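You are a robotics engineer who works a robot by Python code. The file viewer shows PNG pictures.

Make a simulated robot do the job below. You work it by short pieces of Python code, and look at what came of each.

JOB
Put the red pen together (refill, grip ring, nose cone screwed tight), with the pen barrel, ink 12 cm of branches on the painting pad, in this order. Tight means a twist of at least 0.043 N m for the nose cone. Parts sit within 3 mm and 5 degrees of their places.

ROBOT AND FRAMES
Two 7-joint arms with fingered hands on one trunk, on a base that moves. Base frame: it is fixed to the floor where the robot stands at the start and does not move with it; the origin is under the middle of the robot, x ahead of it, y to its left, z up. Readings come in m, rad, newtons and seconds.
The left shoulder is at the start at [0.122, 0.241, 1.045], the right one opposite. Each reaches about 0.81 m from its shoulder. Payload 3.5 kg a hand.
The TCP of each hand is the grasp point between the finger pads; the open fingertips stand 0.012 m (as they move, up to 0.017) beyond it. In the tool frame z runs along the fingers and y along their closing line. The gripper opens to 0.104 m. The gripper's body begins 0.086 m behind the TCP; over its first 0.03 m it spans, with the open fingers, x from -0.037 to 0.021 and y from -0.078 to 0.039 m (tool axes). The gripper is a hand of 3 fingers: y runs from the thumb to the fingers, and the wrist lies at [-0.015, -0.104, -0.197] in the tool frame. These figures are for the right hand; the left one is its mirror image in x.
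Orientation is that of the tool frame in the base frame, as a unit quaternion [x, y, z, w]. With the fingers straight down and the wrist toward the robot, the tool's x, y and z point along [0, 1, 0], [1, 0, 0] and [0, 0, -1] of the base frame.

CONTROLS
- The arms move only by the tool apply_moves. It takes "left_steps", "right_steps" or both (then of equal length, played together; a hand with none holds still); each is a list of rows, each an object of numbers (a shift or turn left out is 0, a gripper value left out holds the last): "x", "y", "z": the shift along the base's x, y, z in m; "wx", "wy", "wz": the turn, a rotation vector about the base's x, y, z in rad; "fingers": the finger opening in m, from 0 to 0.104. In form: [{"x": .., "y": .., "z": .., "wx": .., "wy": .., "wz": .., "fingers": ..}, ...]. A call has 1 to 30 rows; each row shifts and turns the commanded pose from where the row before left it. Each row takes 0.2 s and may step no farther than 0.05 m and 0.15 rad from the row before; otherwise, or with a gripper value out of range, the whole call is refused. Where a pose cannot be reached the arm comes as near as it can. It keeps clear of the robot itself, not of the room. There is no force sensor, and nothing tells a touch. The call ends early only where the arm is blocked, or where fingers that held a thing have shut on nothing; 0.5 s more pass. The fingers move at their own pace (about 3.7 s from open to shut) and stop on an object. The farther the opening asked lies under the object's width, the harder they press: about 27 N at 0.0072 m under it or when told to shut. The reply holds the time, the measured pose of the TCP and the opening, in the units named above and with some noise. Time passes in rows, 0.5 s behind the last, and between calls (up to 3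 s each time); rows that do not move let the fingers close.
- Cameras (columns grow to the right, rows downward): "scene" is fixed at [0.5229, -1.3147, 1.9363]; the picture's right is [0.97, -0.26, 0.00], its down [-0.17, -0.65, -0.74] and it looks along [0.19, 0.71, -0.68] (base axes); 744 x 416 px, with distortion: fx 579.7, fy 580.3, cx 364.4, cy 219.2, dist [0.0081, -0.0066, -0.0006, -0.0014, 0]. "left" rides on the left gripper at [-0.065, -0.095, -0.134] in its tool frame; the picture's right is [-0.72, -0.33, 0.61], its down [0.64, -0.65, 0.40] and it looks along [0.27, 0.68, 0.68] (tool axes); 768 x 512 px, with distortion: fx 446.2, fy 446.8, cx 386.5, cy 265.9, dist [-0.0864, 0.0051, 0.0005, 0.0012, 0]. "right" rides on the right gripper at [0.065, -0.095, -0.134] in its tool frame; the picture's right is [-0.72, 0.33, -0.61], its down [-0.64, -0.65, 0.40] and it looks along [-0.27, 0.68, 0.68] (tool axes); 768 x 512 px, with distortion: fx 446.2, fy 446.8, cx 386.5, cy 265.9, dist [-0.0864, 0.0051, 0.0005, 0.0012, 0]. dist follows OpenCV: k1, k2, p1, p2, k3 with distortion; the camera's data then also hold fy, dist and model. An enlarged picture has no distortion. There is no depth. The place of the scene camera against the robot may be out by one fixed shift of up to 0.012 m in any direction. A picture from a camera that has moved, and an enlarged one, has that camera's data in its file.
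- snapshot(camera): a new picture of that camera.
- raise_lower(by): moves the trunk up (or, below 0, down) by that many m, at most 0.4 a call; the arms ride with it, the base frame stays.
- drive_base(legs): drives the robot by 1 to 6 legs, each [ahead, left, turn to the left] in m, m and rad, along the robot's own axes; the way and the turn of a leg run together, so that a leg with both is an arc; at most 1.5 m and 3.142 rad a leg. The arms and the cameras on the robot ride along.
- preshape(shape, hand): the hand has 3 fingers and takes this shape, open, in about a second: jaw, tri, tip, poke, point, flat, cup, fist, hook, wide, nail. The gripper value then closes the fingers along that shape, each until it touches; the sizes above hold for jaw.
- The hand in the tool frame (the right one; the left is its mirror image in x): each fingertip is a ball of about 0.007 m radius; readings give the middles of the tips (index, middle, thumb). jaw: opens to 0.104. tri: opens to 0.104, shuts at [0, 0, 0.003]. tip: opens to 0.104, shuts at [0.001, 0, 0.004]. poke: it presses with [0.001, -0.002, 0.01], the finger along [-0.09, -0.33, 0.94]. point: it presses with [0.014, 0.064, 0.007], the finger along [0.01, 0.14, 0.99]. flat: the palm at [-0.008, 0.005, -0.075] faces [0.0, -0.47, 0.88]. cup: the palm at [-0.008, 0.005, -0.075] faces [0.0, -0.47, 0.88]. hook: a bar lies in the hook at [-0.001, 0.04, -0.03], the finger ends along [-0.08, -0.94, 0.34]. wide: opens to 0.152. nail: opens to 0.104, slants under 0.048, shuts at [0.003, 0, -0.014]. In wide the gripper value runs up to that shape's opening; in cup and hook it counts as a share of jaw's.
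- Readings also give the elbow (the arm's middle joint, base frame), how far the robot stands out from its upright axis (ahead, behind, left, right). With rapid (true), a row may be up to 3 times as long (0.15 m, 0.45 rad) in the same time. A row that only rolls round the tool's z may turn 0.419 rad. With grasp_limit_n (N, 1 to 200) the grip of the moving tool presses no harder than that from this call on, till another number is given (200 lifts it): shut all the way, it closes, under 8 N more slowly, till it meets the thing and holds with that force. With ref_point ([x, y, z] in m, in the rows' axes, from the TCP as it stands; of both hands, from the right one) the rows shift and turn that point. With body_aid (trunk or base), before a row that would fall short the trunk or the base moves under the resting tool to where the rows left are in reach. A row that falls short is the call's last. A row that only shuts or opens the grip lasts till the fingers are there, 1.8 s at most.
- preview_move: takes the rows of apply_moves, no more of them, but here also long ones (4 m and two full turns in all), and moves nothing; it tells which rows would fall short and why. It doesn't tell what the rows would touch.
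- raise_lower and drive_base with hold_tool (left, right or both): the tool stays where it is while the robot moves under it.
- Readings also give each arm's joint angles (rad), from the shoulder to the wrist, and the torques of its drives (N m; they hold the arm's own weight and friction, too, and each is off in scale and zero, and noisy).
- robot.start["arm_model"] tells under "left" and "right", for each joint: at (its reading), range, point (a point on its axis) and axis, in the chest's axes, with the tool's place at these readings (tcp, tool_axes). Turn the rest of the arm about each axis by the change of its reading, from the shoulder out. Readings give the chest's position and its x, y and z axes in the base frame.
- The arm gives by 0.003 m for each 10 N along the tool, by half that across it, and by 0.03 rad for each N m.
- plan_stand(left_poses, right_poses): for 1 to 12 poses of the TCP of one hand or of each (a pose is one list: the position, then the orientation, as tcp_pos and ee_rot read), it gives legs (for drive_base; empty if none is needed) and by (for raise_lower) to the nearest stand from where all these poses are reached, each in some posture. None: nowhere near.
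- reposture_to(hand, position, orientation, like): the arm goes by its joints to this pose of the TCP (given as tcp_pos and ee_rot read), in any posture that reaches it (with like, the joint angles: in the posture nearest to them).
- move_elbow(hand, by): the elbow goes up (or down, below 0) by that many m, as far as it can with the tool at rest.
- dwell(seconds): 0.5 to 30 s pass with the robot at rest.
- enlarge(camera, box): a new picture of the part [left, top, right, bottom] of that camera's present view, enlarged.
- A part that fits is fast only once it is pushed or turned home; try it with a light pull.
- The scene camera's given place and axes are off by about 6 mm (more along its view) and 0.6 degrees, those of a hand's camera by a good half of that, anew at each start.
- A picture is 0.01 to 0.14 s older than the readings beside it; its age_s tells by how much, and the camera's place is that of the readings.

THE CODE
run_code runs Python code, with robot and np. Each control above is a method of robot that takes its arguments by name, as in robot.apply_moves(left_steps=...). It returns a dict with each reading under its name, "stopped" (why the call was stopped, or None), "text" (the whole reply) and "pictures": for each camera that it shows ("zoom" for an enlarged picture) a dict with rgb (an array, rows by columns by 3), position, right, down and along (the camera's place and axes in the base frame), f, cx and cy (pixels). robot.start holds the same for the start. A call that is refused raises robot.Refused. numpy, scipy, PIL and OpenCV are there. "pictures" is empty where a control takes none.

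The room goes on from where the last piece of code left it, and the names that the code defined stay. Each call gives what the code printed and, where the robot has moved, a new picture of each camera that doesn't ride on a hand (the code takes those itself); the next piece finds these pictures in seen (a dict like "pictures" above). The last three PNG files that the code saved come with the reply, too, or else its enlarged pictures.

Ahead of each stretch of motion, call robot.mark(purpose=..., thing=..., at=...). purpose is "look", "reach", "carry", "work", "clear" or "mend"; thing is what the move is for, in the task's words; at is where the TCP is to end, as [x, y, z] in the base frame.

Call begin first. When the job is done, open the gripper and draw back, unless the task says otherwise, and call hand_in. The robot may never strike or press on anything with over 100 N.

Request:
begin()

```text
The code runs in /workdir/runs/start0.
clock: 0.0
left_tcp_pos: [0.5668, 0.0335, 1.2048]
left_ee_rot: [0.706, 0.708, 0.0, 0.0]
left_opening: 0.1036
left_shape: jaw
left_fingertips: [[-0.0055, 0.0577, 0.0025], [0.0115, 0.0589, 0.0041], [0.0004, -0.0587, 0.0019]]
left_joint angles: [2.365, 0.04, -0.956, 1.059, 1.114, -2.011, 0.873]
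left_joint torques: [14.14, 0.82, 2.94, -0.01, -0.25, 0.35, -0.02]
left_elbow: [0.3771, 0.232, 1.2058]
right_tcp_pos: [0.3634, -0.3738, 1.0925]
right_ee_rot: [0.707, 0.707, 0.0, 0.0]
right_opening: 0.1033
right_shape: jaw
right_fingertips: [[0.0054, 0.058, 0.0025], [-0.0107, 0.0591, 0.0047], [-0.0002, -0.0597, 0.0019]]
right_joint angles: [0.546, 1.648, 0.768, 2.19, 1.857, -1.834, 0.698]
right_joint torques: [2.87, 6.15, 3.66, -2.01, -0.5, 0.17, -0.08]
right_elbow: [0.1299, -0.5416, 1.093]
trunk travel left (down, up): [-0.144, 0.61]
robot x, y, heading: [-0.0019, -0.0005, 0.001]
stands out: [0.643, 0.24, 0.307, 0.607]
chest position: [0.102, 0.0002, 1.0495]
chest axes: [[0.9586, 0.0, -0.2847], [0.0, 1.0, 0.0], [0.2847, 0.0, 0.9586]]
at 0 s; pictures: scene
```

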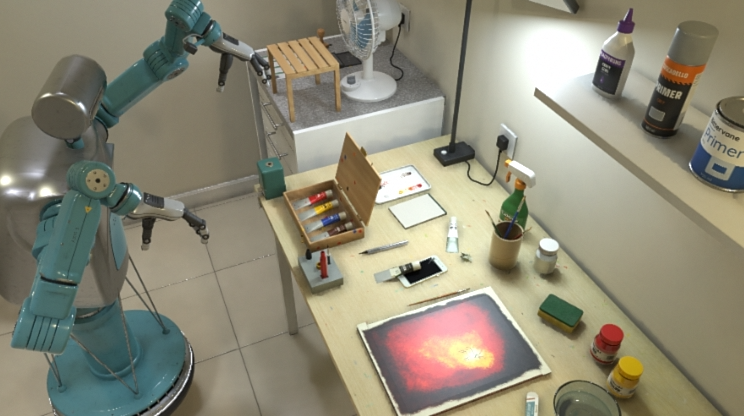

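```python
from PIL import Image
import json
print({k:v for k,v in robot.start.items() if k not in('pictures','text')})
def save(p,name):
    Image.fromarray(p['rgb']).save(name)
r=robot.enlarge(camera='scene',box=[280,230,370,300]); save(r['pictures']['zoom'],'a.png'); print(r['text'])
r=robot.snapshot(camera='left'); save(r['pictures']['left'],'b.png')
r=robot.snapshot(camera='right'); save(r['pictures']['right'],'c.png'); print({k:v for k,v in r['pictures']['right'].items() if k!='rgb'})
```

```text
{'stopped': None, 'clock': 0.0, 'left_tcp_pos': [0.5668, 0.0335, 1.2048], 'left_ee_rot': [0.706, 0.708, 0.0, 0.0], 'left_opening': 0.1036, 'left_shape': 'jaw', 'left_fingertips': [[-0.0055, 0.0577, 0.0025], [0.0115, 0.0589, 0.0041], [0.0004, -0.0587, 0.0019]], 'left_joint angles': [2.365, 0.04, -0.956, 1.059, 1.114, -2.011, 0.873], 'left_joint torques': [14.14, 0.82, 2.94, -0.01, -0.25, 0.35, -0.02], 'left_elbow': [0.3771, 0.232, 1.2058], 'right_tcp_pos': [0.3634, -0.3738, 1.0925], 'right_ee_rot': [0.707, 0.707, 0.0, 0.0], 'right_opening': 0.1033, 'right_shape': 'jaw', 'right_fingertips': [[0.0054, 0.058, 0.0025], [-0.0107, 0.0591, 0.0047], [-0.0002, -0.0597, 0.0019]], 'right_joint angles': [0.546, 1.648, 0.768, 2.19, 1.857, -1.834, 0.698], 'right_joint torques': [2.87, 6.15, 3.66, -2.01, -0.5, 0.17, -0.08], 'right_elbow': [0.1299, -0.5416, 1.093], 'trunk travel left (down, up)': [-0.144, 0.61], 'robot x, y, heading': [-0.0019, -0.0005, 0.001], 'stands out': [0.643, 0.24, 0.307, 0.607], 'chest position': [0.102, 0.0002, 1.0495], 'chest axes': [[0.9586, 0.0, -0.2847], [0.0, 1.0, 0.0], [0.2847, 0.0, 0.9586]], 'arm_model': {'left': {'at': [2.3644, 0.03962, -0.95714, 1.05941, 1.11387, -2.0101, 0.87197], 'range': [[-1.15192, 2.96706], [-0.40143, 2.56563], [-2.56563, 2.56563], [0.03491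, 2.51327], [-2.86234, 2.86234], [-2.00713, 2.00713], [-3.00197, 3.00197]], 'point': [[0.02, 0.1735, 0.0], [0.02, 0.2405, 0.0], [0.0834, 0.2441, 0.0645], [0.2202, 0.229, 0.2271], [0.2436, 0.1797, 0.3032], [0.2445, 0.0485, 0.4397], [0.2887, 0.0486, 0.407]], 'axis': [[0.0, -1.0, 0.0], [-0.7129, 0.0, 0.7013], [-0.7007, -0.0396, -0.7123], [0.5988, -0.5754, -0.5571], [-0.0047, 0.693, -0.7209], [-0.4545, -0.6437, -0.6157], [-0.8042, -0.0008, 0.5944]], 'slides': [False, False, False, False, False, False, False], 'tcp': [0.4008, 0.0336, 0.2803], 'tool_axes': [[-0.0009, 1.0, 0.0001], [0.9587, 0.0008, 0.2845], [0.2845, 0.0004, -0.9587]]}, 'right': {'at': [0.54716, 1.64777, 0.76847, 2.18969, 1.8572, -1.83399, 0.69883], 'range': [[-1.15192, 2.96706], [-0.40143, 2.56563], [-2.56563, 2.56563], [0.03491, 2.51327], [-2.86234, 2.86234], [-2.00713, 2.00713], [-3.00197, 3.00197]], 'point': [[0.02, -0.1735, 0.0], [0.02, -0.2405, 0.0], [0.0164, -0.3307, 0.0059], [0.0152, -0.5397, 0.0475], [0.039, -0.5067, 0.1319], [0.0825, -0.389, 0.2736], [0.1267, -0.389, 0.2409]], 'axis': [[0.0, -1.0, 0.0], [-0.854, 0.0, -0.5202], [-0.04, -0.997, 0.0656], [-0.9665, 0.0552, 0.2507], [0.2297, 0.622, 0.7486], [0.3829, -0.7649, 0.518], [0.8042, 0.0001, -0.5944]], 'slides': [False, False, False, False, False, False, False], 'tcp': [0.2387, -0.3739, 0.1142], 'tool_axes': [[-0.0007, 1.0, -0.0008], [0.9587, 0.0009, 0.2845], [0.2845, -0.0006, -0.9587]]}}}
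5.96 times; it has an f, cx and cy of its own
{'position': array([ 0.2685, -0.3093,  1.2253]), 'right': array([ 0.3269, -0.7183,  0.6141]), 'down': array([-0.6522, -0.6418, -0.4034]), 'along': array([ 0.6839, -0.2687, -0.6783]), 'f': 446.2, 'cx': 386.5, 'cy': 265.9, 'fy': 446.8, 'dist': array([-0.0864,  0.0051,  0.0005,  0.0012,  0.    ]), 'model': 'radial', 'age_s': 0.045}
at 0 s; pictures: a.png, b.png, c.png
```

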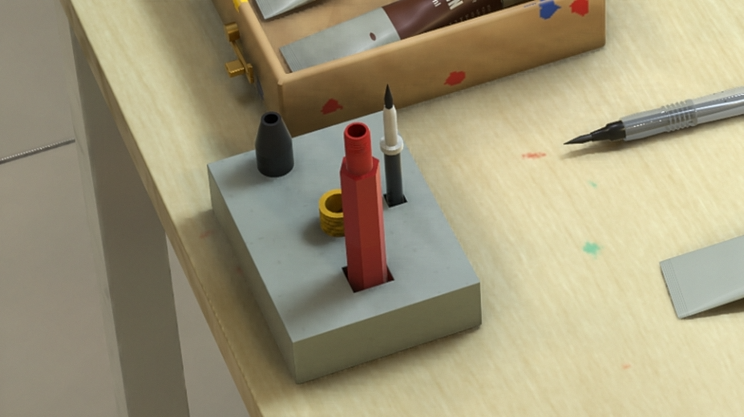

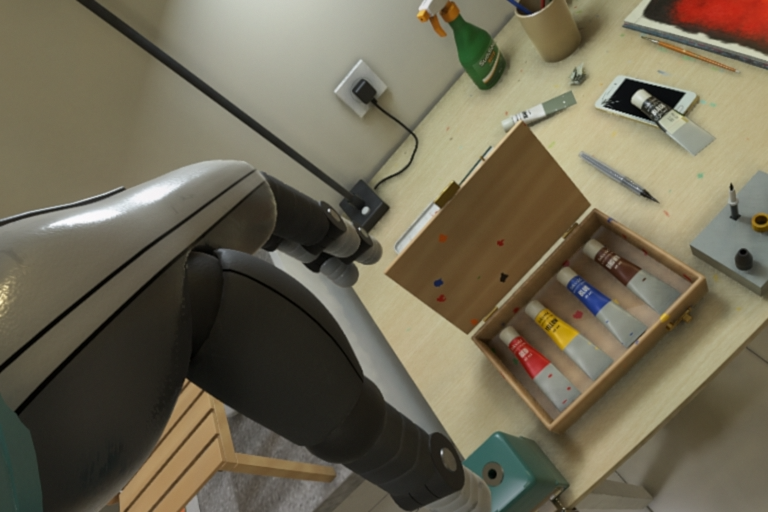

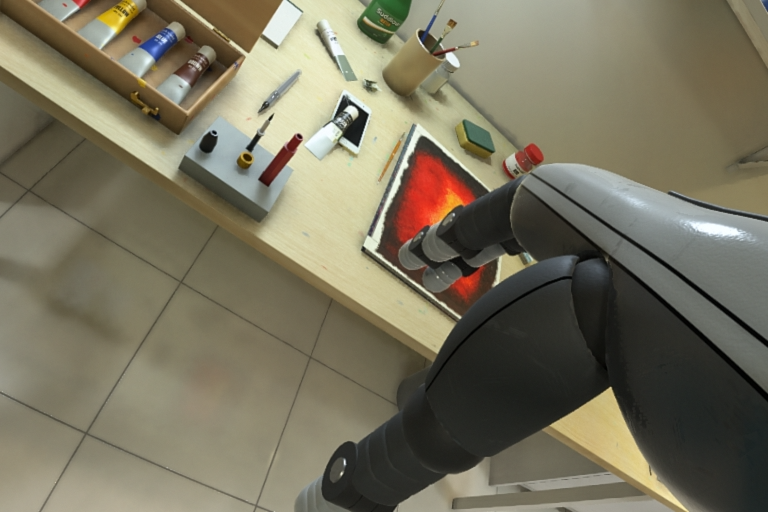

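```python
r=robot.enlarge(camera='scene',box=[350,150,474,240]); save(r['pictures']['zoom'],'a.png'); Zpad=r['pictures']['zoom']
r=robot.enlarge(camera='scene',box=[340,270,600,416]); save(r['pictures']['zoom'],'b.png')
r=robot.enlarge(camera='right',box=[170,105,320,225]); save(r['pictures']['zoom'],'c.png'); ZR0=r['pictures']['zoom']; print({k:v for k,v in ZR0.items() if k!='rgb'}, ZR0['rgb'].shape)
```

```text
{'position': array([ 0.2685, -0.3093,  1.2253]), 'right': array([ 0.3269, -0.7183,  0.6141]), 'down': array([-0.6522, -0.6418, -0.4034]), 'along': array([ 0.6839, -0.2687, -0.6783]), 'f': 1819.7, 'cx': 977.7, 'cy': 679.1, 'age_s': 0.045} (512, 768, 3)
at 0 s; pictures: a.png, b.png, c.png
```

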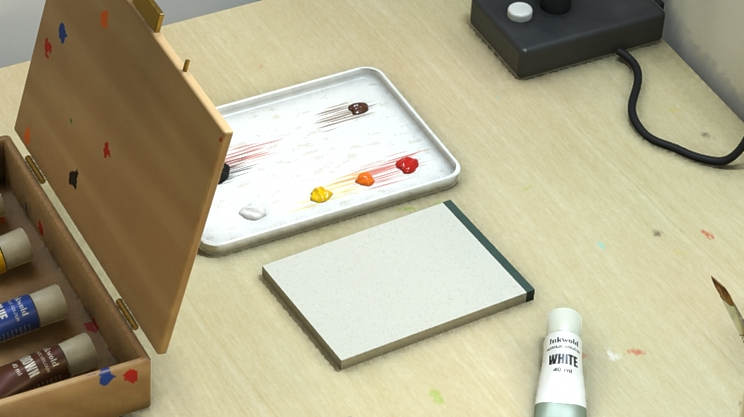

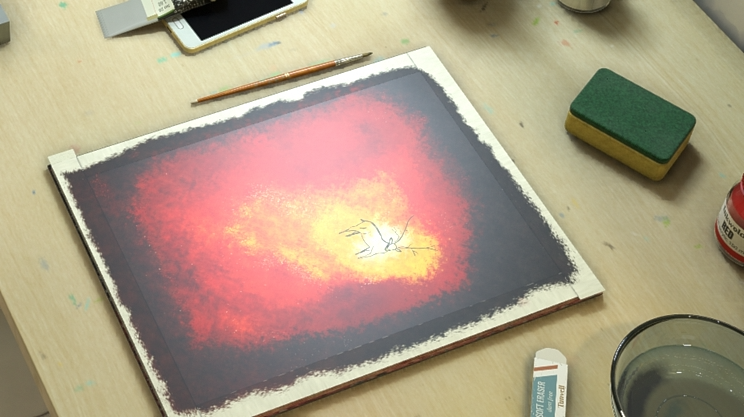

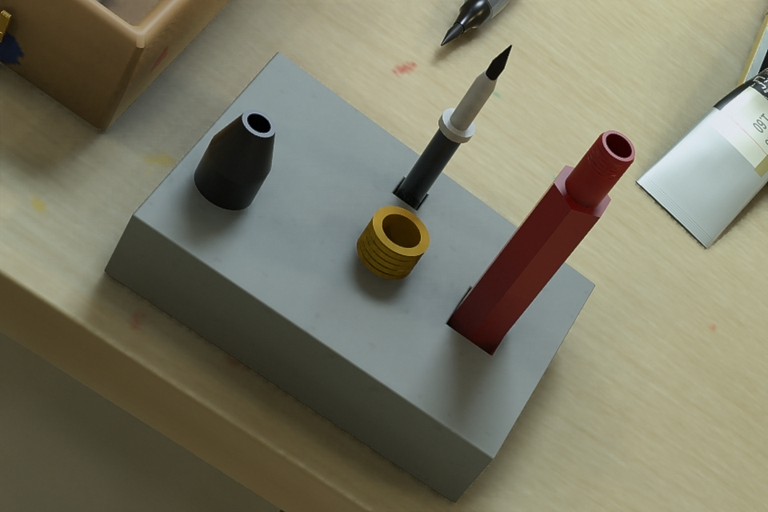

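```python
r=robot.enlarge(camera='scene',box=[420,320,544,390]); save(r['pictures']['zoom'],'a.png')
r=robot.enlarge(camera='scene',box=[345,300,469,370]); save(r['pictures']['zoom'],'b.png')
r=robot.enlarge(camera='right',box=[340,110,520,290]); save(r['pictures']['zoom'],'c.png')
```

```text
at 0 s; pictures: a.png, b.png, c.png
```

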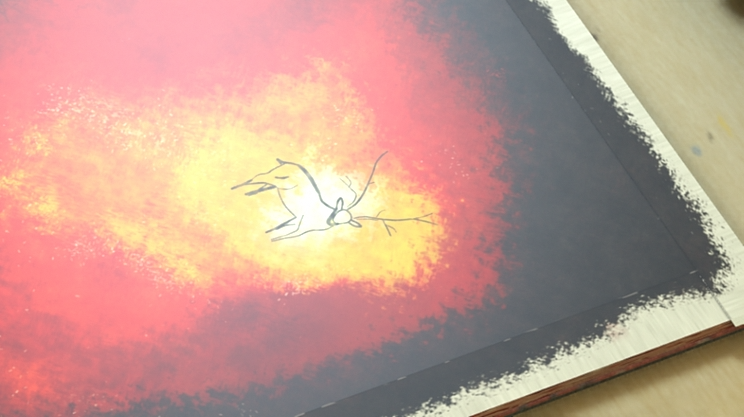

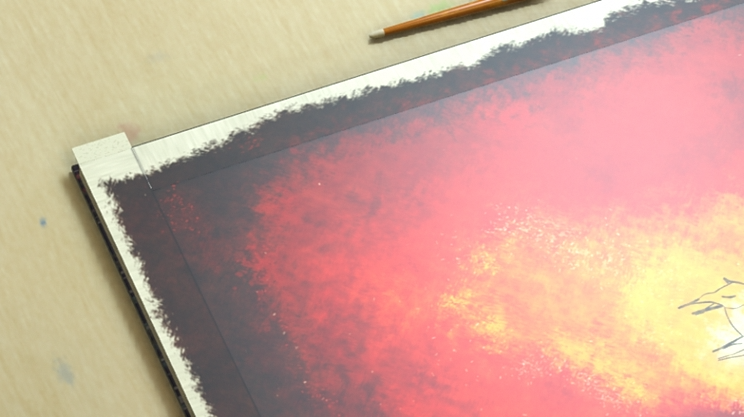

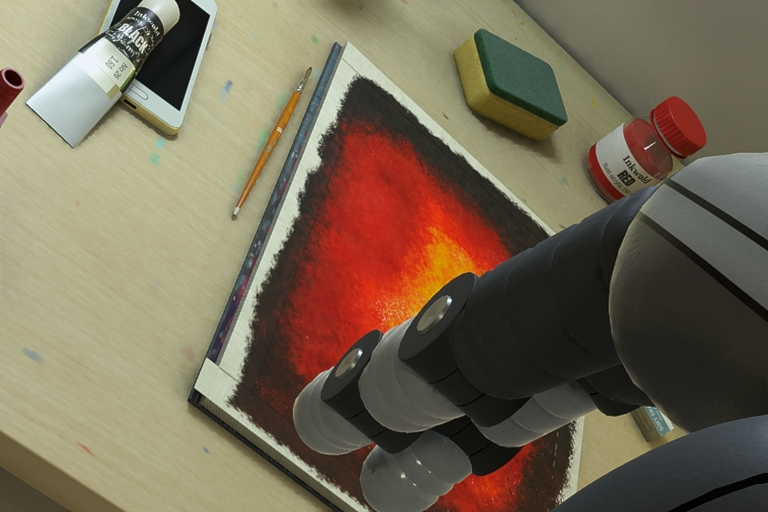

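```python
import cv2
from scipy.spatial.transform import Rotation as Rot
def meta(p): return {k:v for k,v in p.items() if k!='rgb'}
def ray(p,u,v):
    fx=p['f']; fy=p.get('fy',fx)
    if 'dist' in p and p['dist'] is not None:
        K=np.array([[fx,0,p['cx']],[0,fy,p['cy']],[0,0,1.]])
        x,y=cv2.undistortPoints(np.array([[[u,v]]],float),K,np.array(p['dist'],float))[0,0]
    else:
        x=(u-p['cx'])/fx; y=(v-p['cy'])/fy
    d=np.array(p['right'])*x+np.array(p['down'])*y+np.array(p['along'])
    return np.array(p['position'],float), d/np.linalg.norm(d)
def proj(p,P):
    P=np.atleast_2d(P).astype(float)-np.array(p['position'])
    c=np.stack([P@p['right'],P@p['down'],P@p['along']],1)
    x=c[:,0]/c[:,2]; y=c[:,1]/c[:,2]
    if 'dist' in p and p['dist'] is not None:
        k1,k2,p1,p2,k3=p['dist']; r2=x*x+y*y; s=1+k1*r2+k2*r2**2+k3*r2**3
        x,y=x*s+2*p1*x*y+p2*(r2+2*x*x), y*s+p1*(r2+2*y*y)+2*p2*x*y
    return np.squeeze(np.stack([x*p['f']+p['cx'],y*p.get('fy',p['f'])+p['cy']],1))
def tri(obs):
    A=np.zeros((3,3));b=np.zeros(3);R=[]
    for p,u,v in obs:
        o,d=ray(p,u,v);M=np.eye(3)-np.outer(d,d);A+=M;b+=M@o;R.append((o,M))
    X=np.linalg.solve(A,b)
    return X,[round(float(np.linalg.norm(M@(X-o))),4) for o,M in R]
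def onz(p,u,v,z):
    o,d=ray(p,u,v); return o+d*(z-o[2])/d[2]
np.set_printoptions(precision=4,suppress=True,linewidth=160)
def zoom(cam,box,name=None):
    p=robot.enlarge(camera=cam,box=[int(round(b)) for b in box])['pictures']['zoom']
    if name: save(p,name)
    return p
S0=zoom('scene',[260,232,384,302],'a.png')
L0=zoom('left',[640,165,768,300],'b.png')
R0=zoom('right',[175,105,325,225],'c.png')
for p in (S0,L0,R0): print(meta(p))
```

```text
{'position': array([ 0.5229, -1.3147,  1.9363]), 'right': array([ 0.9661, -0.2582,  0.    ]), 'down': array([-0.1745, -0.6531, -0.7369]), 'along': array([ 0.1902,  0.712 , -0.676 ]), 'f': 3458.4, 'cx': 624.7, 'cy': -76.7, 'age_s': 0.038}
{'position': array([ 0.4719, -0.0309,  1.3391]), 'right': array([-0.3252, -0.7203, -0.6128]), 'down': array([-0.6533,  0.6396, -0.4051]), 'along': array([ 0.6837,  0.2687, -0.6786]), 'f': 1573.4, 'cx': -799.5, 'cy': 383.7, 'age_s': 0.02}
{'position': array([ 0.2685, -0.3093,  1.2253]), 'right': array([ 0.3269, -0.7183,  0.6141]), 'down': array([-0.6522, -0.6418, -0.4034]), 'along': array([ 0.6839, -0.2687, -0.6783]), 'f': 1822.4, 'cx': 957.3, 'cy': 679.3, 'age_s': 0.045}
at 0 s; pictures: a.png, b.png, c.png
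```

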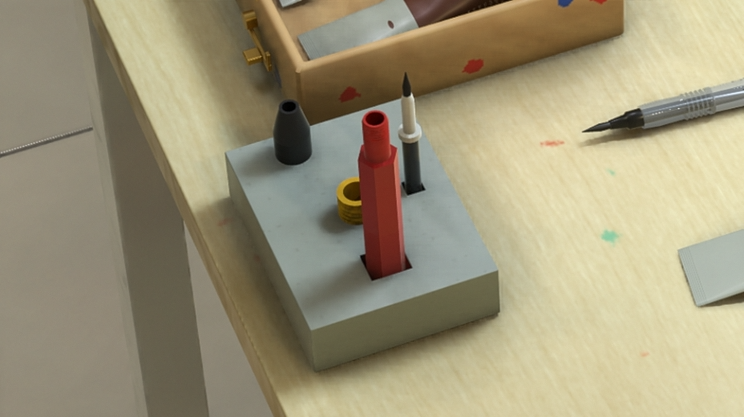

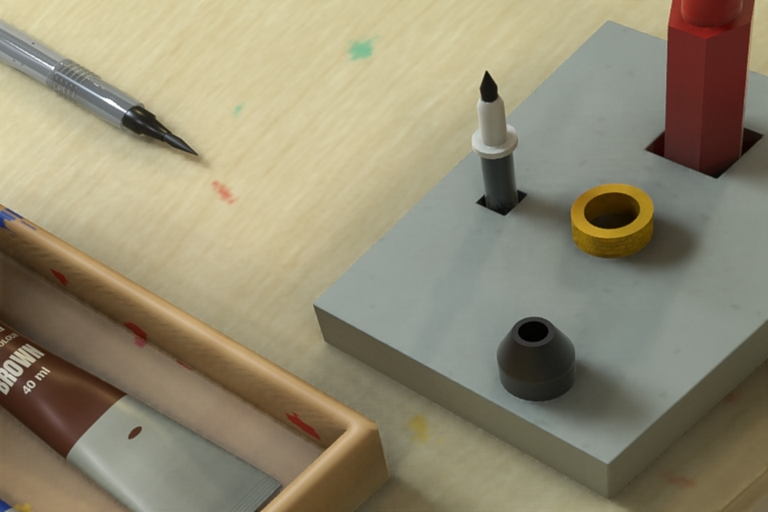

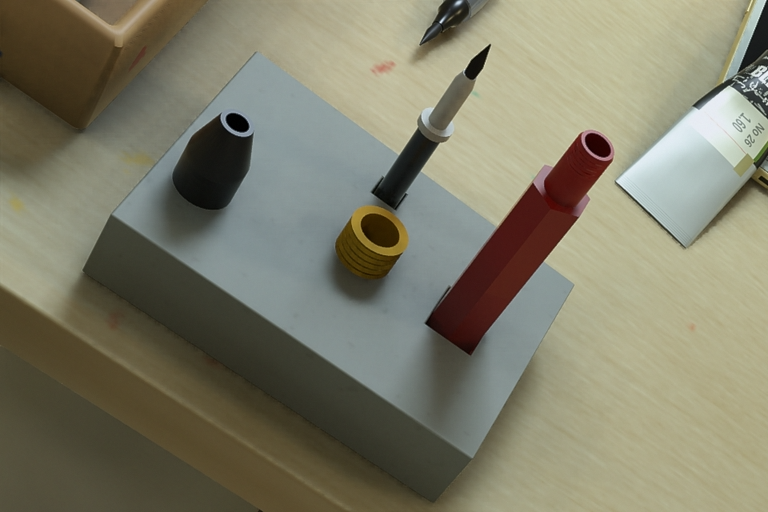

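```python
F={
'tip':[(S0,405.5,71),(L0,487,70),(R0,490.5,44)],
'conetop':[(S0,289,106),(L0,534,330),(R0,237,122.5)],
'ringtop':[(L0,612,208),(R0,380,230)],
'barreltop':[(S0,375,118),(R0,597.5,145)],
'collar':[(S0,410,131),(L0,494,140),(R0,436,123)],
'c_nl':[(S0,225,152),(L0,609,462),(R0,112,213)],
'c_fl':[(L0,314,305),(R0,257,51)],
'c_nr':[(S0,311,331),(R0,472,458)],
'c_fr':[(S0,498,269),(L0,609,20),(R0,574,284)],
'b_nl':[(S0,229,193),(L0,609,497),(R0,83,270)],
'b_nr':[(S0,315,371),(R0,433,502)],
'otherpen':[(S0,583,131),(L0,199,155),(R0,419,44)],
'reddot':[(S0,552,144),(L0,222,191),(R0,384,67)],
}
for k,v in F.items():
    print(k,*tri(v), '| LR', *(tri([o for o in v if o[0] is not S0]) if sum(o[0] is not S0 for o in v)==2 else ''))
```

```text
tip [ 0.7144 -0.2333  0.8476] [0.0049, 0.0034, 0.0026] | LR [ 0.7188 -0.2328  0.846 ] [0.0012, 0.0012]
conetop [ 0.6651 -0.1973  0.8023] [0.0042, 0.0025, 0.0024] | LR [ 0.6679 -0.1966  0.8017] [0.0009, 0.0009]
ringtop [ 0.6906 -0.2421  0.7841] [0.0007, 0.0007] | LR [ 0.6906 -0.2421  0.7841] [0.0007, 0.0007]
barreltop [ 0.6891 -0.279   0.8688] [0.0028, 0.0028] | LR
collar [ 0.7147 -0.2332  0.8088] [0.0047, 0.0031, 0.0027] | LR [ 0.7188 -0.2327  0.8071] [0.0013, 0.0013]
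c_nl [ 0.6342 -0.189   0.7715] [0.0041, 0.0021, 0.0025] | LR [ 0.6364 -0.1882  0.7717] [0.0009, 0.0009]
c_fl [ 0.7265 -0.1743  0.7703] [0.0016, 0.0016] | LR [ 0.7265 -0.1743  0.7703] [0.0016, 0.0016]
c_nr [ 0.6494 -0.3103  0.7755] [0.0024, 0.0024] | LR
c_fr [ 0.7403 -0.2945  0.7736] [0.0045, 0.0035, 0.0024] | LR [ 0.7457 -0.295   0.77  ] [0.0011, 0.0011]
b_nl [ 0.634  -0.1889  0.7431] [0.0039, 0.0023, 0.0021] | LR [ 0.6367 -0.1883  0.742 ] [0.0008, 0.0008]
b_nr [ 0.6492 -0.3101  0.7473] [0.0019, 0.0019] | LR
otherpen [ 0.8041 -0.1978  0.7495] [0.0045, 0.0033, 0.0026] | LR [ 0.8093 -0.1973  0.7466] [0.0014, 0.0014]
reddot [ 0.7902 -0.1948  0.742 ] [0.0053, 0.004, 0.0029] | LR [ 0.7963 -0.1942  0.7384] [0.0014, 0.0014]
at 0 s; pictures: none, as the robot has not moved
```

```python
for i in range(3):
    r=robot.snapshot(camera='right'); print(list(r.keys()), meta(r['pictures']['right'])['position'])
RF0=r['pictures']['right']
LF0=robot.snapshot(camera='left')['pictures']['left']
SF0=robot.snapshot(camera='scene')['pictures']['scene']
print([a for a in dir(robot) if not a.startswith('_')])
r=robot.preview_move(right_steps=[dict(x=0.355,y=0.141,z=-0.19),dict(z=-0.08),dict(z=0.13)]); print(r['text'])
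R0a=zoom('right',[215,105,343,190],'a.png')
R0b=zoom('right',[170,135,298,221],'b.png')
R0c=zoom('right',[380,215,508,300],'c.png')
```

```text
['stopped', 'text', 'taken', 'pictures'] [ 0.2685 -0.3093  1.2253]
['stopped', 'text', 'taken', 'pictures'] [ 0.2685 -0.3093  1.2253]
['stopped', 'text', 'taken', 'pictures'] [ 0.2685 -0.3093  1.2253]
['Refused', 'start']
every row is in reach
right fingertips at the last pose, as now bent (base frame): [[0.777, -0.227, 0.949], [0.778, -0.244, 0.948], [0.66, -0.233, 0.95]]
at 0 s; pictures: scene, a.png, b.png, c.png
```

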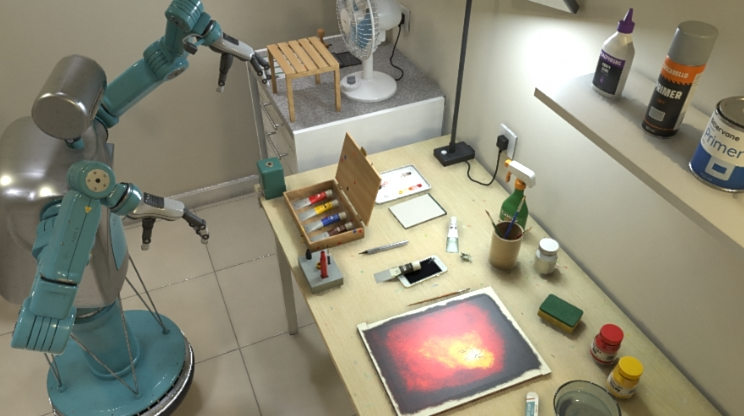

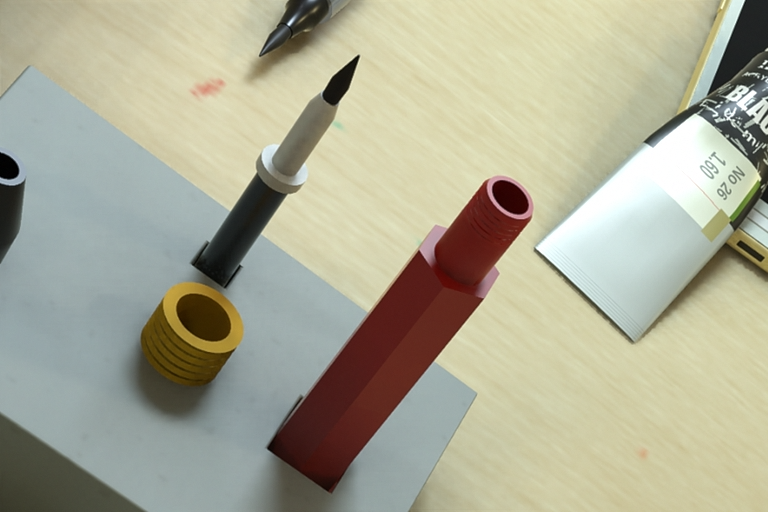

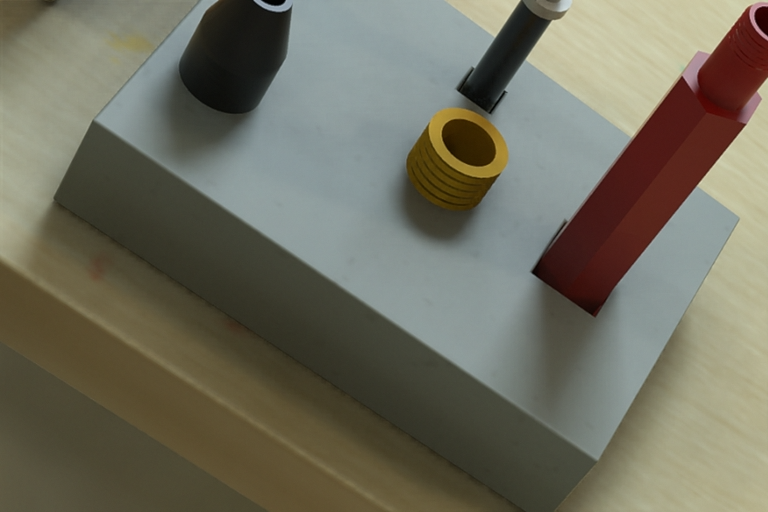

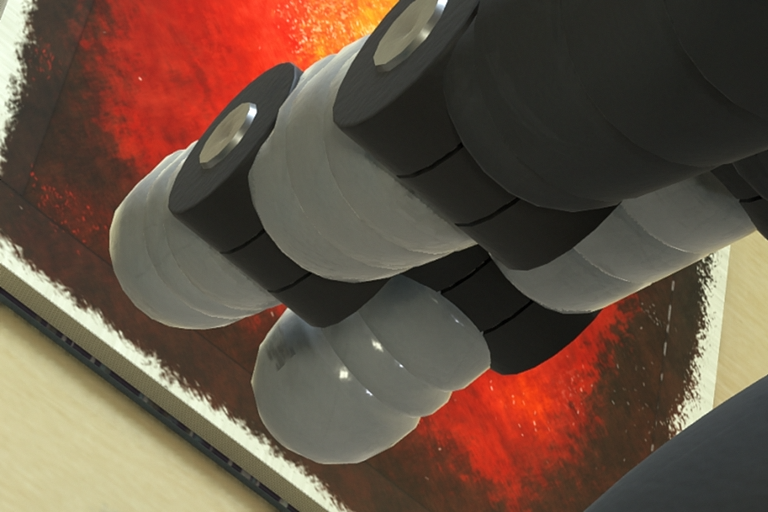

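```python
from scipy.optimize import least_squares
AM=robot.start['arm_model']
ST=dict(robot.start)
def fk(side,q,st=None,full=False):
    st=st or ST
    m=AM[side]; R=np.eye(3); t=np.zeros(3); pts=[];axs=[]
    for i in range(7):
        a=np.array(m['axis'][i]); a/=np.linalg.norm(a); p=np.array(m['point'][i])
        pts.append(R@p+t); axs.append(R@a)
        Ri=Rot.from_rotvec(a*(q[i]-m['at'][i])).as_matrix(); ti=p-Ri@p
        t=R@ti+t; R=R@Ri
    C=np.array(st['chest axes']).T; c=np.array(st['chest position'])
    P=C@(R@np.array(m['tcp'])+t)+c; RR=C@R@np.array(m['tool_axes']).T
    if full: return P,RR,[C@p+c for p in pts],[C@a for a in axs]
    return P,RR
def ik(side,P,Rm,q0,st=None,marg=0.05):
    rg=np.array(AM[side]['range']); lo=rg[:,0]+marg; hi=rg[:,1]-marg
    q0=np.clip(q0,lo+1e-3,hi-1e-3)
    def f(q):
        p,r=fk(side,q,st)
        return np.r_[(p-P)*5,Rot.from_matrix(r@Rm.T).as_rotvec(),(q-q0)*0.01]
    s=least_squares(f,q0,bounds=(lo,hi),max_nfev=60)
    return s.x,np.linalg.norm(s.fun[:6])
RD=np.array([[0,1,0],[1,0,0],[0,0,-1.]]).T
def Rz(a): return Rot.from_euler('z',a,degrees=True).as_matrix()
def Rx(a): return Rot.from_euler('x',a,degrees=True).as_matrix()
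def Ry(a): return Rot.from_euler('y',a,degrees=True).as_matrix()
print(fk('right',ST['right_joint angles'],full=True)[2])
for dx in (0,0.1):
  for sgn in (1,-1):
    q=np.array(ST['right_joint angles'])
    for a in range(0,181,20):
        q,e=ik('right',np.array([0.691-dx,-0.279,0.87]),Rz(sgn*a)@RD,q)
        print(dx,sgn*a,round(e,3),q.round(2))
        if e>0.05: break
# pad corners
for u,v in [(358,325),(490,287),(551,372),(398,415)]: print(onz(SF0,u,v,0.75))
for u,v in [(258,190),(358,416)]: print('edge',onz(SF0,u,v,0.743))
```

```text
[array([ 0.1212, -0.1733,  1.0438]), array([ 0.1212, -0.2403,  1.0438]), array([ 0.1194, -0.3305,  1.0505]), array([ 0.1301, -0.5395,  1.0908]), array([ 0.1771, -0.5065,  1.1648]), array([ 0.2593, -0.3887,  1.288 ]), array([ 0.2923, -0.3887,  1.2441])]
0 0 0.0 [ 1.31  0.54 -0.53  1.47  0.65 -1.57  0.39]
0 20 0.0 [ 1.33  0.56 -0.49  1.37  0.87 -1.49 -0.01]
0 40 0.0 [ 1.39  0.54 -0.46  1.18  1.07 -1.52 -0.44]
0 60 0.0 [ 1.51  0.47 -0.46  0.89  1.19 -1.61 -0.9 ]
0 80 0.008 [ 1.8   0.3  -0.51  0.23  1.18 -1.69 -1.5 ]
0 100 0.123 [ 1.82  0.28 -0.57  0.2   1.21 -1.8  -1.79]
0 0 0.0 [ 1.31  0.54 -0.53  1.47  0.65 -1.57  0.39]
0 -20 0.0 [ 1.33  0.48 -0.57  1.48  0.43 -1.71  0.72]
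0 -40 0.0 [ 1.38  0.39 -0.61  1.4   0.24 -1.86  1.  ]
0 -60 0.0 [ 1.54  0.38 -0.87  1.23  0.36 -1.96  1.4 ]
0 -80 0.0 [ 1.78  0.33 -1.29  0.96  0.73 -1.96  1.82]
0 -100 0.0 [ 1.85  0.11 -1.35  0.47  0.78 -1.96  1.96]
0 -120 0.099 [ 1.89 -0.01 -1.44  0.2   0.92 -1.96  2.16]
0.1 0 0.0 [-0.6   2.21  0.78  1.97  1.24 -0.87  1.15]
0.1 20 0.0 [-0.65  2.13  0.83  1.89  1.49 -0.72  0.55]
0.1 40 0.0 [-0.8   2.08  1.    1.75  1.86 -0.76 -0.13]
0.1 60 0.0 [-0.95  2.12  1.17  1.56  2.15 -0.93 -0.71]
0.1 80 0.0 [-1.05  2.21  1.27  1.35  2.31 -1.18 -1.14]
0.1 100 0.0 [-1.1   2.35  1.32  1.12  2.38 -1.45 -1.5 ]
0.1 120 0.0 [-1.1   2.51  1.24  0.88  2.44 -1.69 -1.86]
0.1 140 0.096 [-1.1   2.52  1.28  0.95  2.34 -1.79 -2.1 ]
0.1 0 0.0 [-0.6   2.21  0.78  1.97  1.24 -0.87  1.15]
0.1 -20 0.0 [-0.62  2.32  0.79  1.98  1.19 -1.08  1.57]
0.1 -40 0.0 [-0.64  2.45  0.81  1.92  1.27 -1.28  1.9 ]
0.1 -60 0.0 [-0.77  2.52  0.95  1.79  1.36 -1.53  2.14]
0.1 -80 0.003 [-1.1   2.52  1.39  1.62  1.25 -1.95  2.3 ]
0.1 -100 0.105 [-1.07  2.52  1.35  1.55  1.41 -1.96  2.58]
[ 0.7392 -0.4426  0.75  ]
[ 1.1132 -0.4124  0.75  ]
[ 1.1439 -0.6919  0.75  ]
[ 0.7634 -0.7031  0.75  ]
edge [0.5637 0.1647 0.743 ]
edge [ 0.6783 -0.6788  0.743 ]
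at 0 s; pictures: none, as the robot has not moved
```

```python
CMD={s:[np.array(ST[s+'_tcp_pos']),RD.copy()] for s in('left','right')}
LOG=[]
def upd(r,show='right'):
    global ST
    ST={k:v for k,v in r.items() if k not in('pictures',)}; LOG.append(ST)
    if r.get('stopped'): print('STOPPED',r['stopped'])
    for s in ([show] if isinstance(show,str) else show or []):
        P,Rm=pose(s)
        print(s,'t',r['clock'],'tcp',P,'err',((P-CMD[s][0])*1000).round(1),'roterr',np.degrees(Rot.from_matrix(Rm@CMD[s][1].T).as_rotvec()).round(2),'open',r[s+'_opening'])
        print('  tips',r[s+'_fingertips'],'\n  q',r[s+'_joint angles'],'tq',r[s+'_joint torques'],'chest',r['chest position'])
    return r
def pose(s,st=None):
    st=st or ST
    return np.array(st[s+'_tcp_pos']),Rot.from_quat(st[s+'_ee_rot']).as_matrix()
def rows_from(P0,R0,path):
    rows=[]
    for P,Rm,f in path:
        d=P-P0; w=Rot.from_matrix(Rm@R0.T).as_rotvec()
        row=dict(x=d[0],y=d[1],z=d[2],wx=w[0],wy=w[1],wz=w[2]); row={k:float(v) for k,v in row.items()}
        if f is not None: row['fingers']=float(f)
        rows.append(row); P0,R0=P,Rm
    return rows
def seg(P0,R0,P1,R1,f=None,v=0.04,w=0.13,n=None,ease=True):
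    P1=np.array(P1,float); rv=Rot.from_matrix(R1@R0.T).as_rotvec()
    m=max(np.linalg.norm(P1-P0)/v,np.linalg.norm(rv)/w)
    if n is None: n=max(1,int(np.ceil(m+(1 if ease and m>2 else 0))))
    wt=np.ones(n)
    if ease and n>3: wt[0]=wt[-1]=0.5
    s=np.cumsum(wt)/wt.sum()
    return [(P0+(P1-P0)*k,Rot.from_rotvec(rv*k).as_matrix()@R0,f) for k in s]
def run(s,path,**kw):
    r=None
    for i in range(0,len(path),30):
        pp=path[i:i+30]
        r=robot.apply_moves(**{s+'_steps':rows_from(*CMD[s],pp)},**kw)
        CMD[s]=[pp[-1][0].copy(),pp[-1][1].copy()]
        upd(r,s)
        if r.get('stopped'):
            print(r['text']); CMD[s]=list(pose(s)); break
    return r
def go(s,P,Rm=None,f=None,v=0.04,w=0.13,n=None,**kw):
    return run(s,seg(*CMD[s],P,CMD[s][1] if Rm is None else Rm,f,v,w,n),**kw)
def snap(cam,name=None):
    p=robot.snapshot(camera=cam)['pictures'][cam]; p['st']=ST
    if name: save(p,name)
    return p
def zat(cam,P,name=None,k=6):
    p=snap(cam); H,W=p['rgb'].shape[:2]; u,v=proj(p,P); w=W/k; h=H/k
    u=np.clip(u,w/2,W-w/2); v=np.clip(v,h/2,H-h/2)
    z=zoom(cam,[u-w/2,v-h/2,u+w/2,v+h/2],name); z['st']=ST; return z
ST0=dict(ST)
robot.mark(purpose='reach',thing='refill',at=[0.718,-0.233,0.826])
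r=upd(robot.preshape(shape='tri',hand='right'))
r=go('right',[0.705,-0.238,0.92],RD,f=0.026,v=0.045)
print(r['text'])
RF1=snap('right','a.png')
R1a=zat('right',[0.718,-0.233,0.81],'b.png',k=4)
R1b=zat('right',[0.691,-0.279,0.85],'c.png',k=4)
```

```text
right t 0.9 tcp [ 0.3634 -0.3738  1.0925] err [0. 0. 0.] roterr [0. 0. 0.] open 0.1021
  tips [[0.008, 0.0577, 0.003], [-0.0096, 0.0592, 0.0039], [-0.0002, -0.0597, 0.0019]] 
  q [0.546, 1.648, 0.768, 2.19, 1.857, -1.834, 0.698] tq [2.66, 5.93, 4.07, -2.45, -0.52, 0.15, -0.08] chest [0.102, 0.0002, 1.0495]
right t 3.6 tcp [ 0.7038 -0.236   0.9183] err [-1.2  2.  -1.7] roterr [0.08 0.08 0.  ] open 0.0257
  tips [[0.0085, 0.02, 0.0042], [-0.0085, 0.0195, 0.0042], [-0.0001, -0.021, 0.0025]] 
  q [-0.805, 2.536, 1.016, 1.379, 1.546, -0.908, 0.819] tq [11.19, 0.55, 5.89, -2.18, -0.59, 0.19, -0.09] chest [0.1017, 0.0002, 1.0499]
clock: 3.6
left_tcp_pos: [0.5666, 0.0333, 1.205]
left_ee_rot: [0.706, 0.708, 0.0, 0.0]
left_opening: 0.1036
left_shape: jaw
left_fingertips: [[-0.0055, 0.0577, 0.0025], [0.0115, 0.0589, 0.0041], [0.0004, -0.0587, 0.0019]]
left_joint angles: [2.363, 0.04, -0.956, 1.061, 1.114, -2.011, 0.873]
left_joint torques: [13.6, 1.44, 2.91, 0.17, -0.21, 0.39, 0.02]
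left_elbow: [0.3811, 0.2293, 1.2075]
right_tcp_pos: [0.7038, -0.236, 0.9183]
right_ee_rot: [0.707, 0.707, 0.0, -0.001]
right_opening: 0.0257
right_shape: tri
right_fingertips: [[0.0085, 0.02, 0.0042], [-0.0085, 0.0195, 0.0042], [-0.0001, -0.021, 0.0025]]
right_joint angles: [-0.805, 2.536, 1.016, 1.379, 1.546, -0.908, 0.819]
right_joint torques: [11.19, 0.55, 5.89, -2.18, -0.59, 0.19, -0.09]
right_elbow: [0.3602, -0.3899, 1.1516]
right joints allow a turn about the tool's z of: [0.349, -0.873]
trunk travel left (down, up): [-0.144, 0.61]
robot x, y, heading: [-0.0019, -0.0005, 0.001]
stands out: [0.762, 0.24, 0.307, 0.469]
chest position: [0.1017, 0.0002, 1.0499]
chest axes: [[0.9588, 0.0, -0.2841], [0.0001, 1.0, 0.0], [0.2841, 0.0, 0.9588]]
at 4 s; pictures: scene, a.png, b.png, c.png
```

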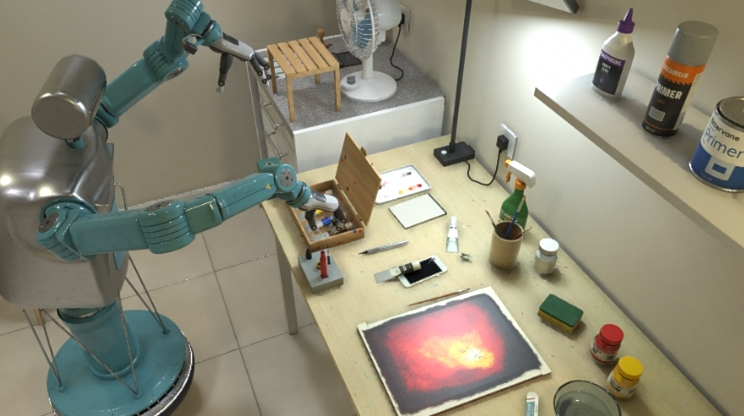

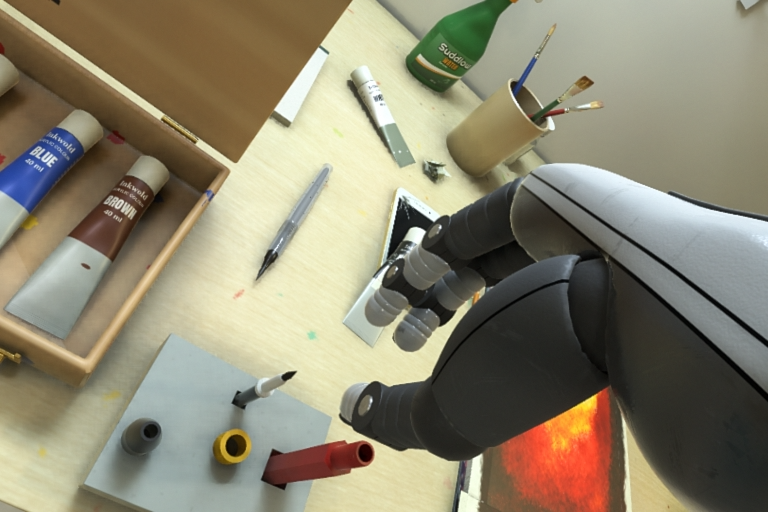

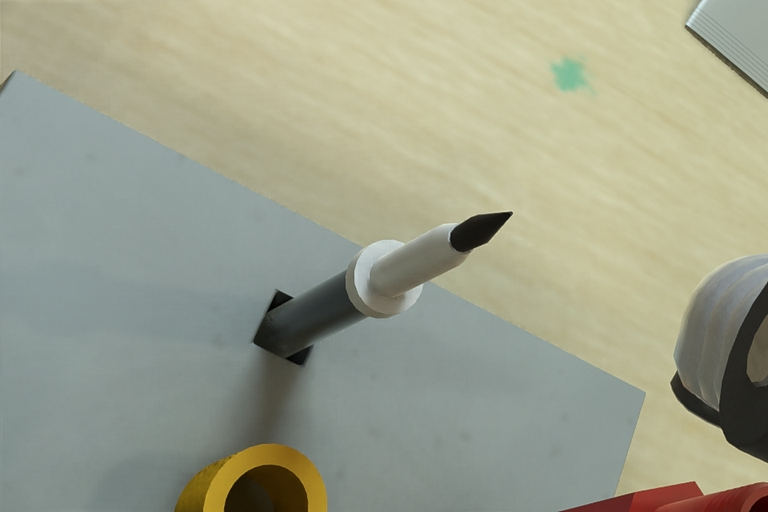

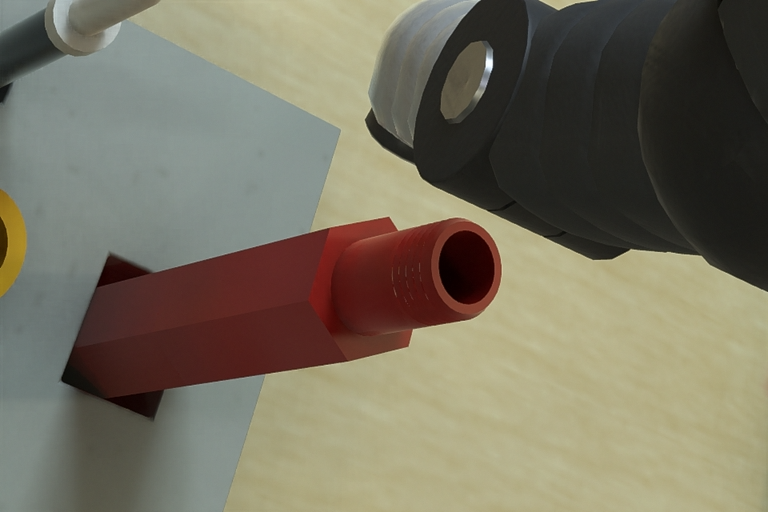

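```python
ST1=ST
R1c=zoom('right',[70,384,262,512],'a.png')
R1d=zoom('right',[300,285,510,425],'b.png')
S1=zat('scene',[0.705,-0.236,0.90],'c.png')
LF1=snap('left')
def tips_world(s,st=None):
    st=st or ST; P,Rm=pose(s,st); return P+np.array(st[s+'_fingertips'])@Rm.T
print(proj(R1d,tips_world('right')),proj(S1,tips_world('right')),proj(LF1,tips_world('right')))
print(meta(R1d))
```

```text
[[249.1605  75.7704]
 [350.6752 166.245 ]
 [176.6503 412.4096]] [[407.4864 165.3981]
 [414.967  191.7167]
 [317.9967 192.4573]] [[717.2346 143.973 ]
 [731.8762 132.4083]
 [760.2111 158.3781]]
{'position': array([ 0.6083, -0.1719,  1.0536]), 'right': array([ 0.3276, -0.7182,  0.6139]), 'down': array([-0.6508, -0.6426, -0.4044]), 'along': array([ 0.685 , -0.2669, -0.6779]), 'f': 1602.8, 'cx': 316.2, 'cy': -68.6, 'age_s': 0.029}
at 4 s; pictures: a.png, b.png, c.png
```

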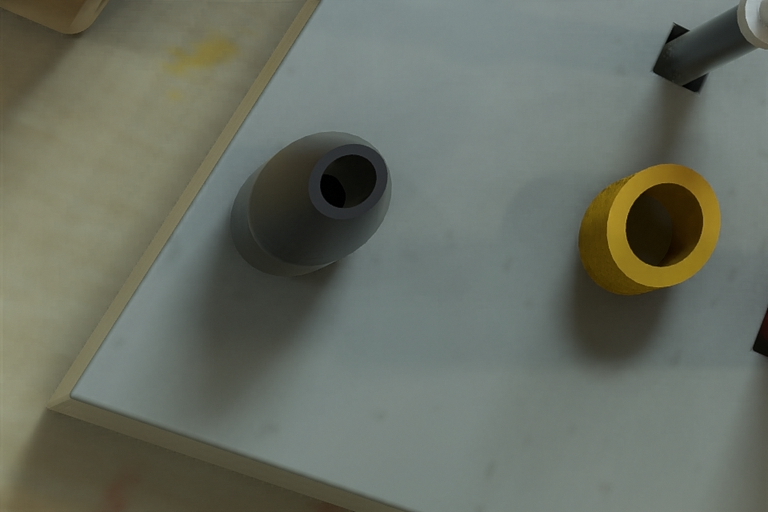

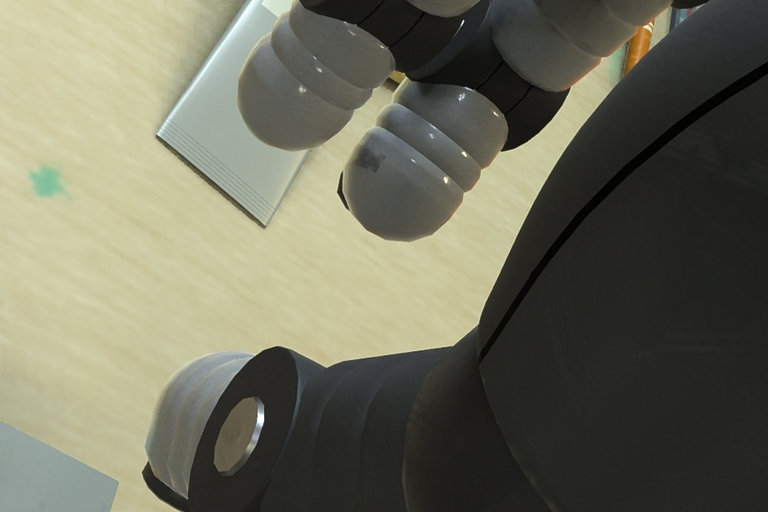

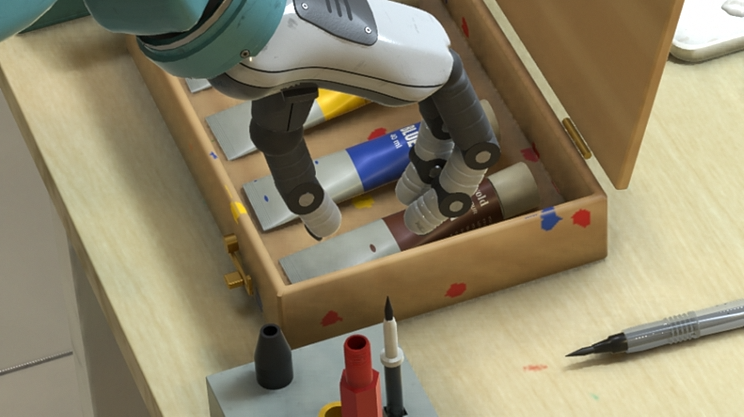

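```python
for p in (S0,S1,SF0): p['cam']='scene'
for p in (L0,LF0,LF1): p['cam']='left'
for p in (R0,R0a,R0b,R0c,RF0,RF1,R1a,R1b,R1c,R1d): p['cam']='right'
_zoom=zoom
def zoom(cam,box,name=None):
    p=_zoom(cam,box,name); p['cam']=cam; p['st']=ST; return p
_snap=snap
def snap(cam,name=None):
    p=_snap(cam,name); p['cam']=cam; return p
CAL={c:np.zeros(6) for c in('scene','left','right')}
def cor(p,cal=None):
    c=(cal or CAL)[p['cam']]
    C=np.stack([p['right'],p['down'],p['along']],1); u,_,vt=np.linalg.svd(C); C=u@vt
    C2=C@Rot.from_rotvec(c[3:]).as_matrix()
    q=dict(p); q['position']=np.array(p['position'])+C@c[:3]; q['right'],q['down'],q['along']=C2.T
    return q
def zat(cam,P,name=None,k=6):
    p=snap(cam); H,W=p['rgb'].shape[:2]; u,v=proj(cor(p),P); w=W/k; h=H/k
    u=np.clip(u,w/2,W-w/2); v=np.clip(v,h/2,H-h/2)
    return zoom(cam,[u-w/2,v-h/2,u+w/2,v+h/2],name)
F.pop('collar')
F['tip']+=[(R0a,358.5,55),(R1a,512,212.5),(S1,388,296)]
F['conetop']+=[(R1c,348,181),(S1,270,330)]
F['ringtop']+=[(R0a,203.5,317),(R0b,468.5,143),(R1c,664,225)]
F['barreltop']+=[(R0a,509.5,197.5),(R1b,467,267),(S1,357,342)]
F['c_nl']+=[(R0b,95,121),(R1c,69,398)]
F['c_fl']+=[(R0a,29,65),(R1a,15,70)]
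F['c_fr']+=[(R0a,477,393),(R0b,739,218),(R1a,646,392),(R1b,341,129),(R1d,119,482)]
F['c_nr']+=[(R0b,597,460)]
F['b_nl']+=[(R0b,53,201)]
F['otherpen']+=[(R0a,260,56),(S1,566,355)]
F['reddot']+=[(R0a,208,88),(S1,535,368)]
F['green']=[(S0,610,236),(L0,361,49),(R1a,569,74),(R1d,46,182)]
F['tubeA']=[(S0,678,250),(R0,616,181),(R0a,535,248),(R1d,156,135),(R1a,685,25)]
F['tubeB']=[(S0,696,306),(R0,686,247),(R0a,636,341),(R1d,265,226)]
t0=tips_world('right',ST0); t1=tips_world('right',ST1)
KN=[(R1d,294,94,t1[0]),(R1d,402,182,t1[1]),(R1d,224,431,t1[2]),(R0c,186,251,t0[0]),(R0c,335,383,t0[1]),(S1,412,190,t1[0]),(S1,420,217,t1[1]),(S1,324,218,t1[2])]
def BA():
    global CAL,PT
    names=list(F); cams=['scene','left','right']
    x0=np.r_[np.concatenate([CAL[c] for c in cams]),np.concatenate([tri([(cor(p),u,v) for p,u,v in F[k]])[0] for k in names])]
    def f(x,verbose=False):
        cal={c:x[6*i:6*i+6] for i,c in enumerate(cams)}; res=[]; cc={}
        def g(p):
            if id(p) not in cc: cc[id(p)]=cor(p,cal)
            return cc[id(p)]
        for j,k in enumerate(names):
            X=x[18+3*j:21+3*j]; e=[]
            for p,u,v in F[k]:
                q=g(p); d=(X-q['position'])@q['along']; mm=(proj(q,X)-[u,v])*d/q['f']*1000
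                res.append(mm/np.hypot(0.15,d/q['f']*1000*0.8)); e.append(np.linalg.norm(mm))
            if verbose: print(k,X,np.round(e,2))
        for p,u,v,X in KN:
            q=g(p); d=(X-q['position'])@q['along']; mm=(proj(q,X)-[u,v])*d/q['f']*1000
            res.append(mm/(0.35 if p['cam']=='right' else 0.8))
            if verbose: print('kn',mm)
        for c,s in zip(cams,(1,0.6,0.6)): res.append(cal[c]/(s*np.array([.005,.005,.008,.008,.008,.008])))
        return np.concatenate(res)
    s=least_squares(f,x0,x_scale=1e-3,loss='soft_l1'); f(s.x,True)
    CAL={c:s.x[6*i:6*i+6] for i,c in enumerate(cams)}; PT={k:s.x[18+3*j:21+3*j] for j,k in enumerate(names)}
    sd=np.sqrt(np.diag(np.linalg.inv(s.jac.T@s.jac))); print(CAL,'\nsd',sd[:21])
BA()
```

```text
tip [ 0.7105 -0.2271  0.8542] [0.19 0.17 0.03 0.13 0.11 0.29]
conetop [ 0.6611 -0.1916  0.8101] [0.21 0.07 0.12 0.03 0.16]
ringtop [ 0.6829 -0.2358  0.7933] [0.52 0.08 0.06 0.16 0.06]
barreltop [ 0.6886 -0.2698  0.8722] [0.13 0.05 0.09 0.06 0.11]
c_nl [ 0.6302 -0.1834  0.78  ] [0.61 0.1  0.49 0.19 0.2 ]
c_fl [ 0.7188 -0.1694  0.7799] [0.72 0.21 0.07 0.08]
c_nr [ 0.6491 -0.301   0.7795] [0.7  0.09 0.09]
c_fr [ 0.7372 -0.2875  0.7802] [0.14 0.26 0.15 0.07 0.24 0.18 0.16 0.11]
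b_nl [ 0.6305 -0.1832  0.7512] [0.16 0.12 0.28 0.45]
b_nr [ 0.649  -0.3009  0.7511] [0.05 0.03]
otherpen [ 0.8003 -0.1914  0.7572] [0.51 0.56 0.28 0.23 0.7 ]
reddot [ 0.7863 -0.1883  0.7498] [0.42 0.37 0.27 0.07 0.23]
green [ 0.7979 -0.2538  0.7501] [0.01 0.14 0.08 0.11]
tubeA [ 0.8261 -0.271   0.7508] [0.11 0.31 0.1  0.05 0.13]
tubeB [ 0.8253 -0.3066  0.7514] [0.52 0.03 0.46 0.24]
kn [-0.4305 -0.0433]
kn [-1.255   0.3011]
kn [-0.043   0.2054]
kn [ 2.5399 -0.5633]
kn [ 0.5588 -0.6977]
kn [0.1829 0.9381]
kn [-0.1251  0.6447]
kn [-0.4033  0.3203]
{'scene': array([ 0.0015, -0.0033, -0.0048,  0.0058, -0.0022, -0.0052]), 'left': array([ 0.0009,  0.0026, -0.0044,  0.0007, -0.0047,  0.0024]), 'right': array([-0.0043, -0.0002,  0.0005,  0.0095, -0.003 ,  0.0005])} 
sd [0.0035 0.0044 0.0036 0.0028 0.0023 0.0028 0.0016 0.0018 0.0014 0.002  0.0026 0.0034 0.0005 0.0004 0.0007 0.0012 0.002  0.0025 0.0004 0.0004 0.0006]
at 4 s; pictures: none, as the robot has not moved
```

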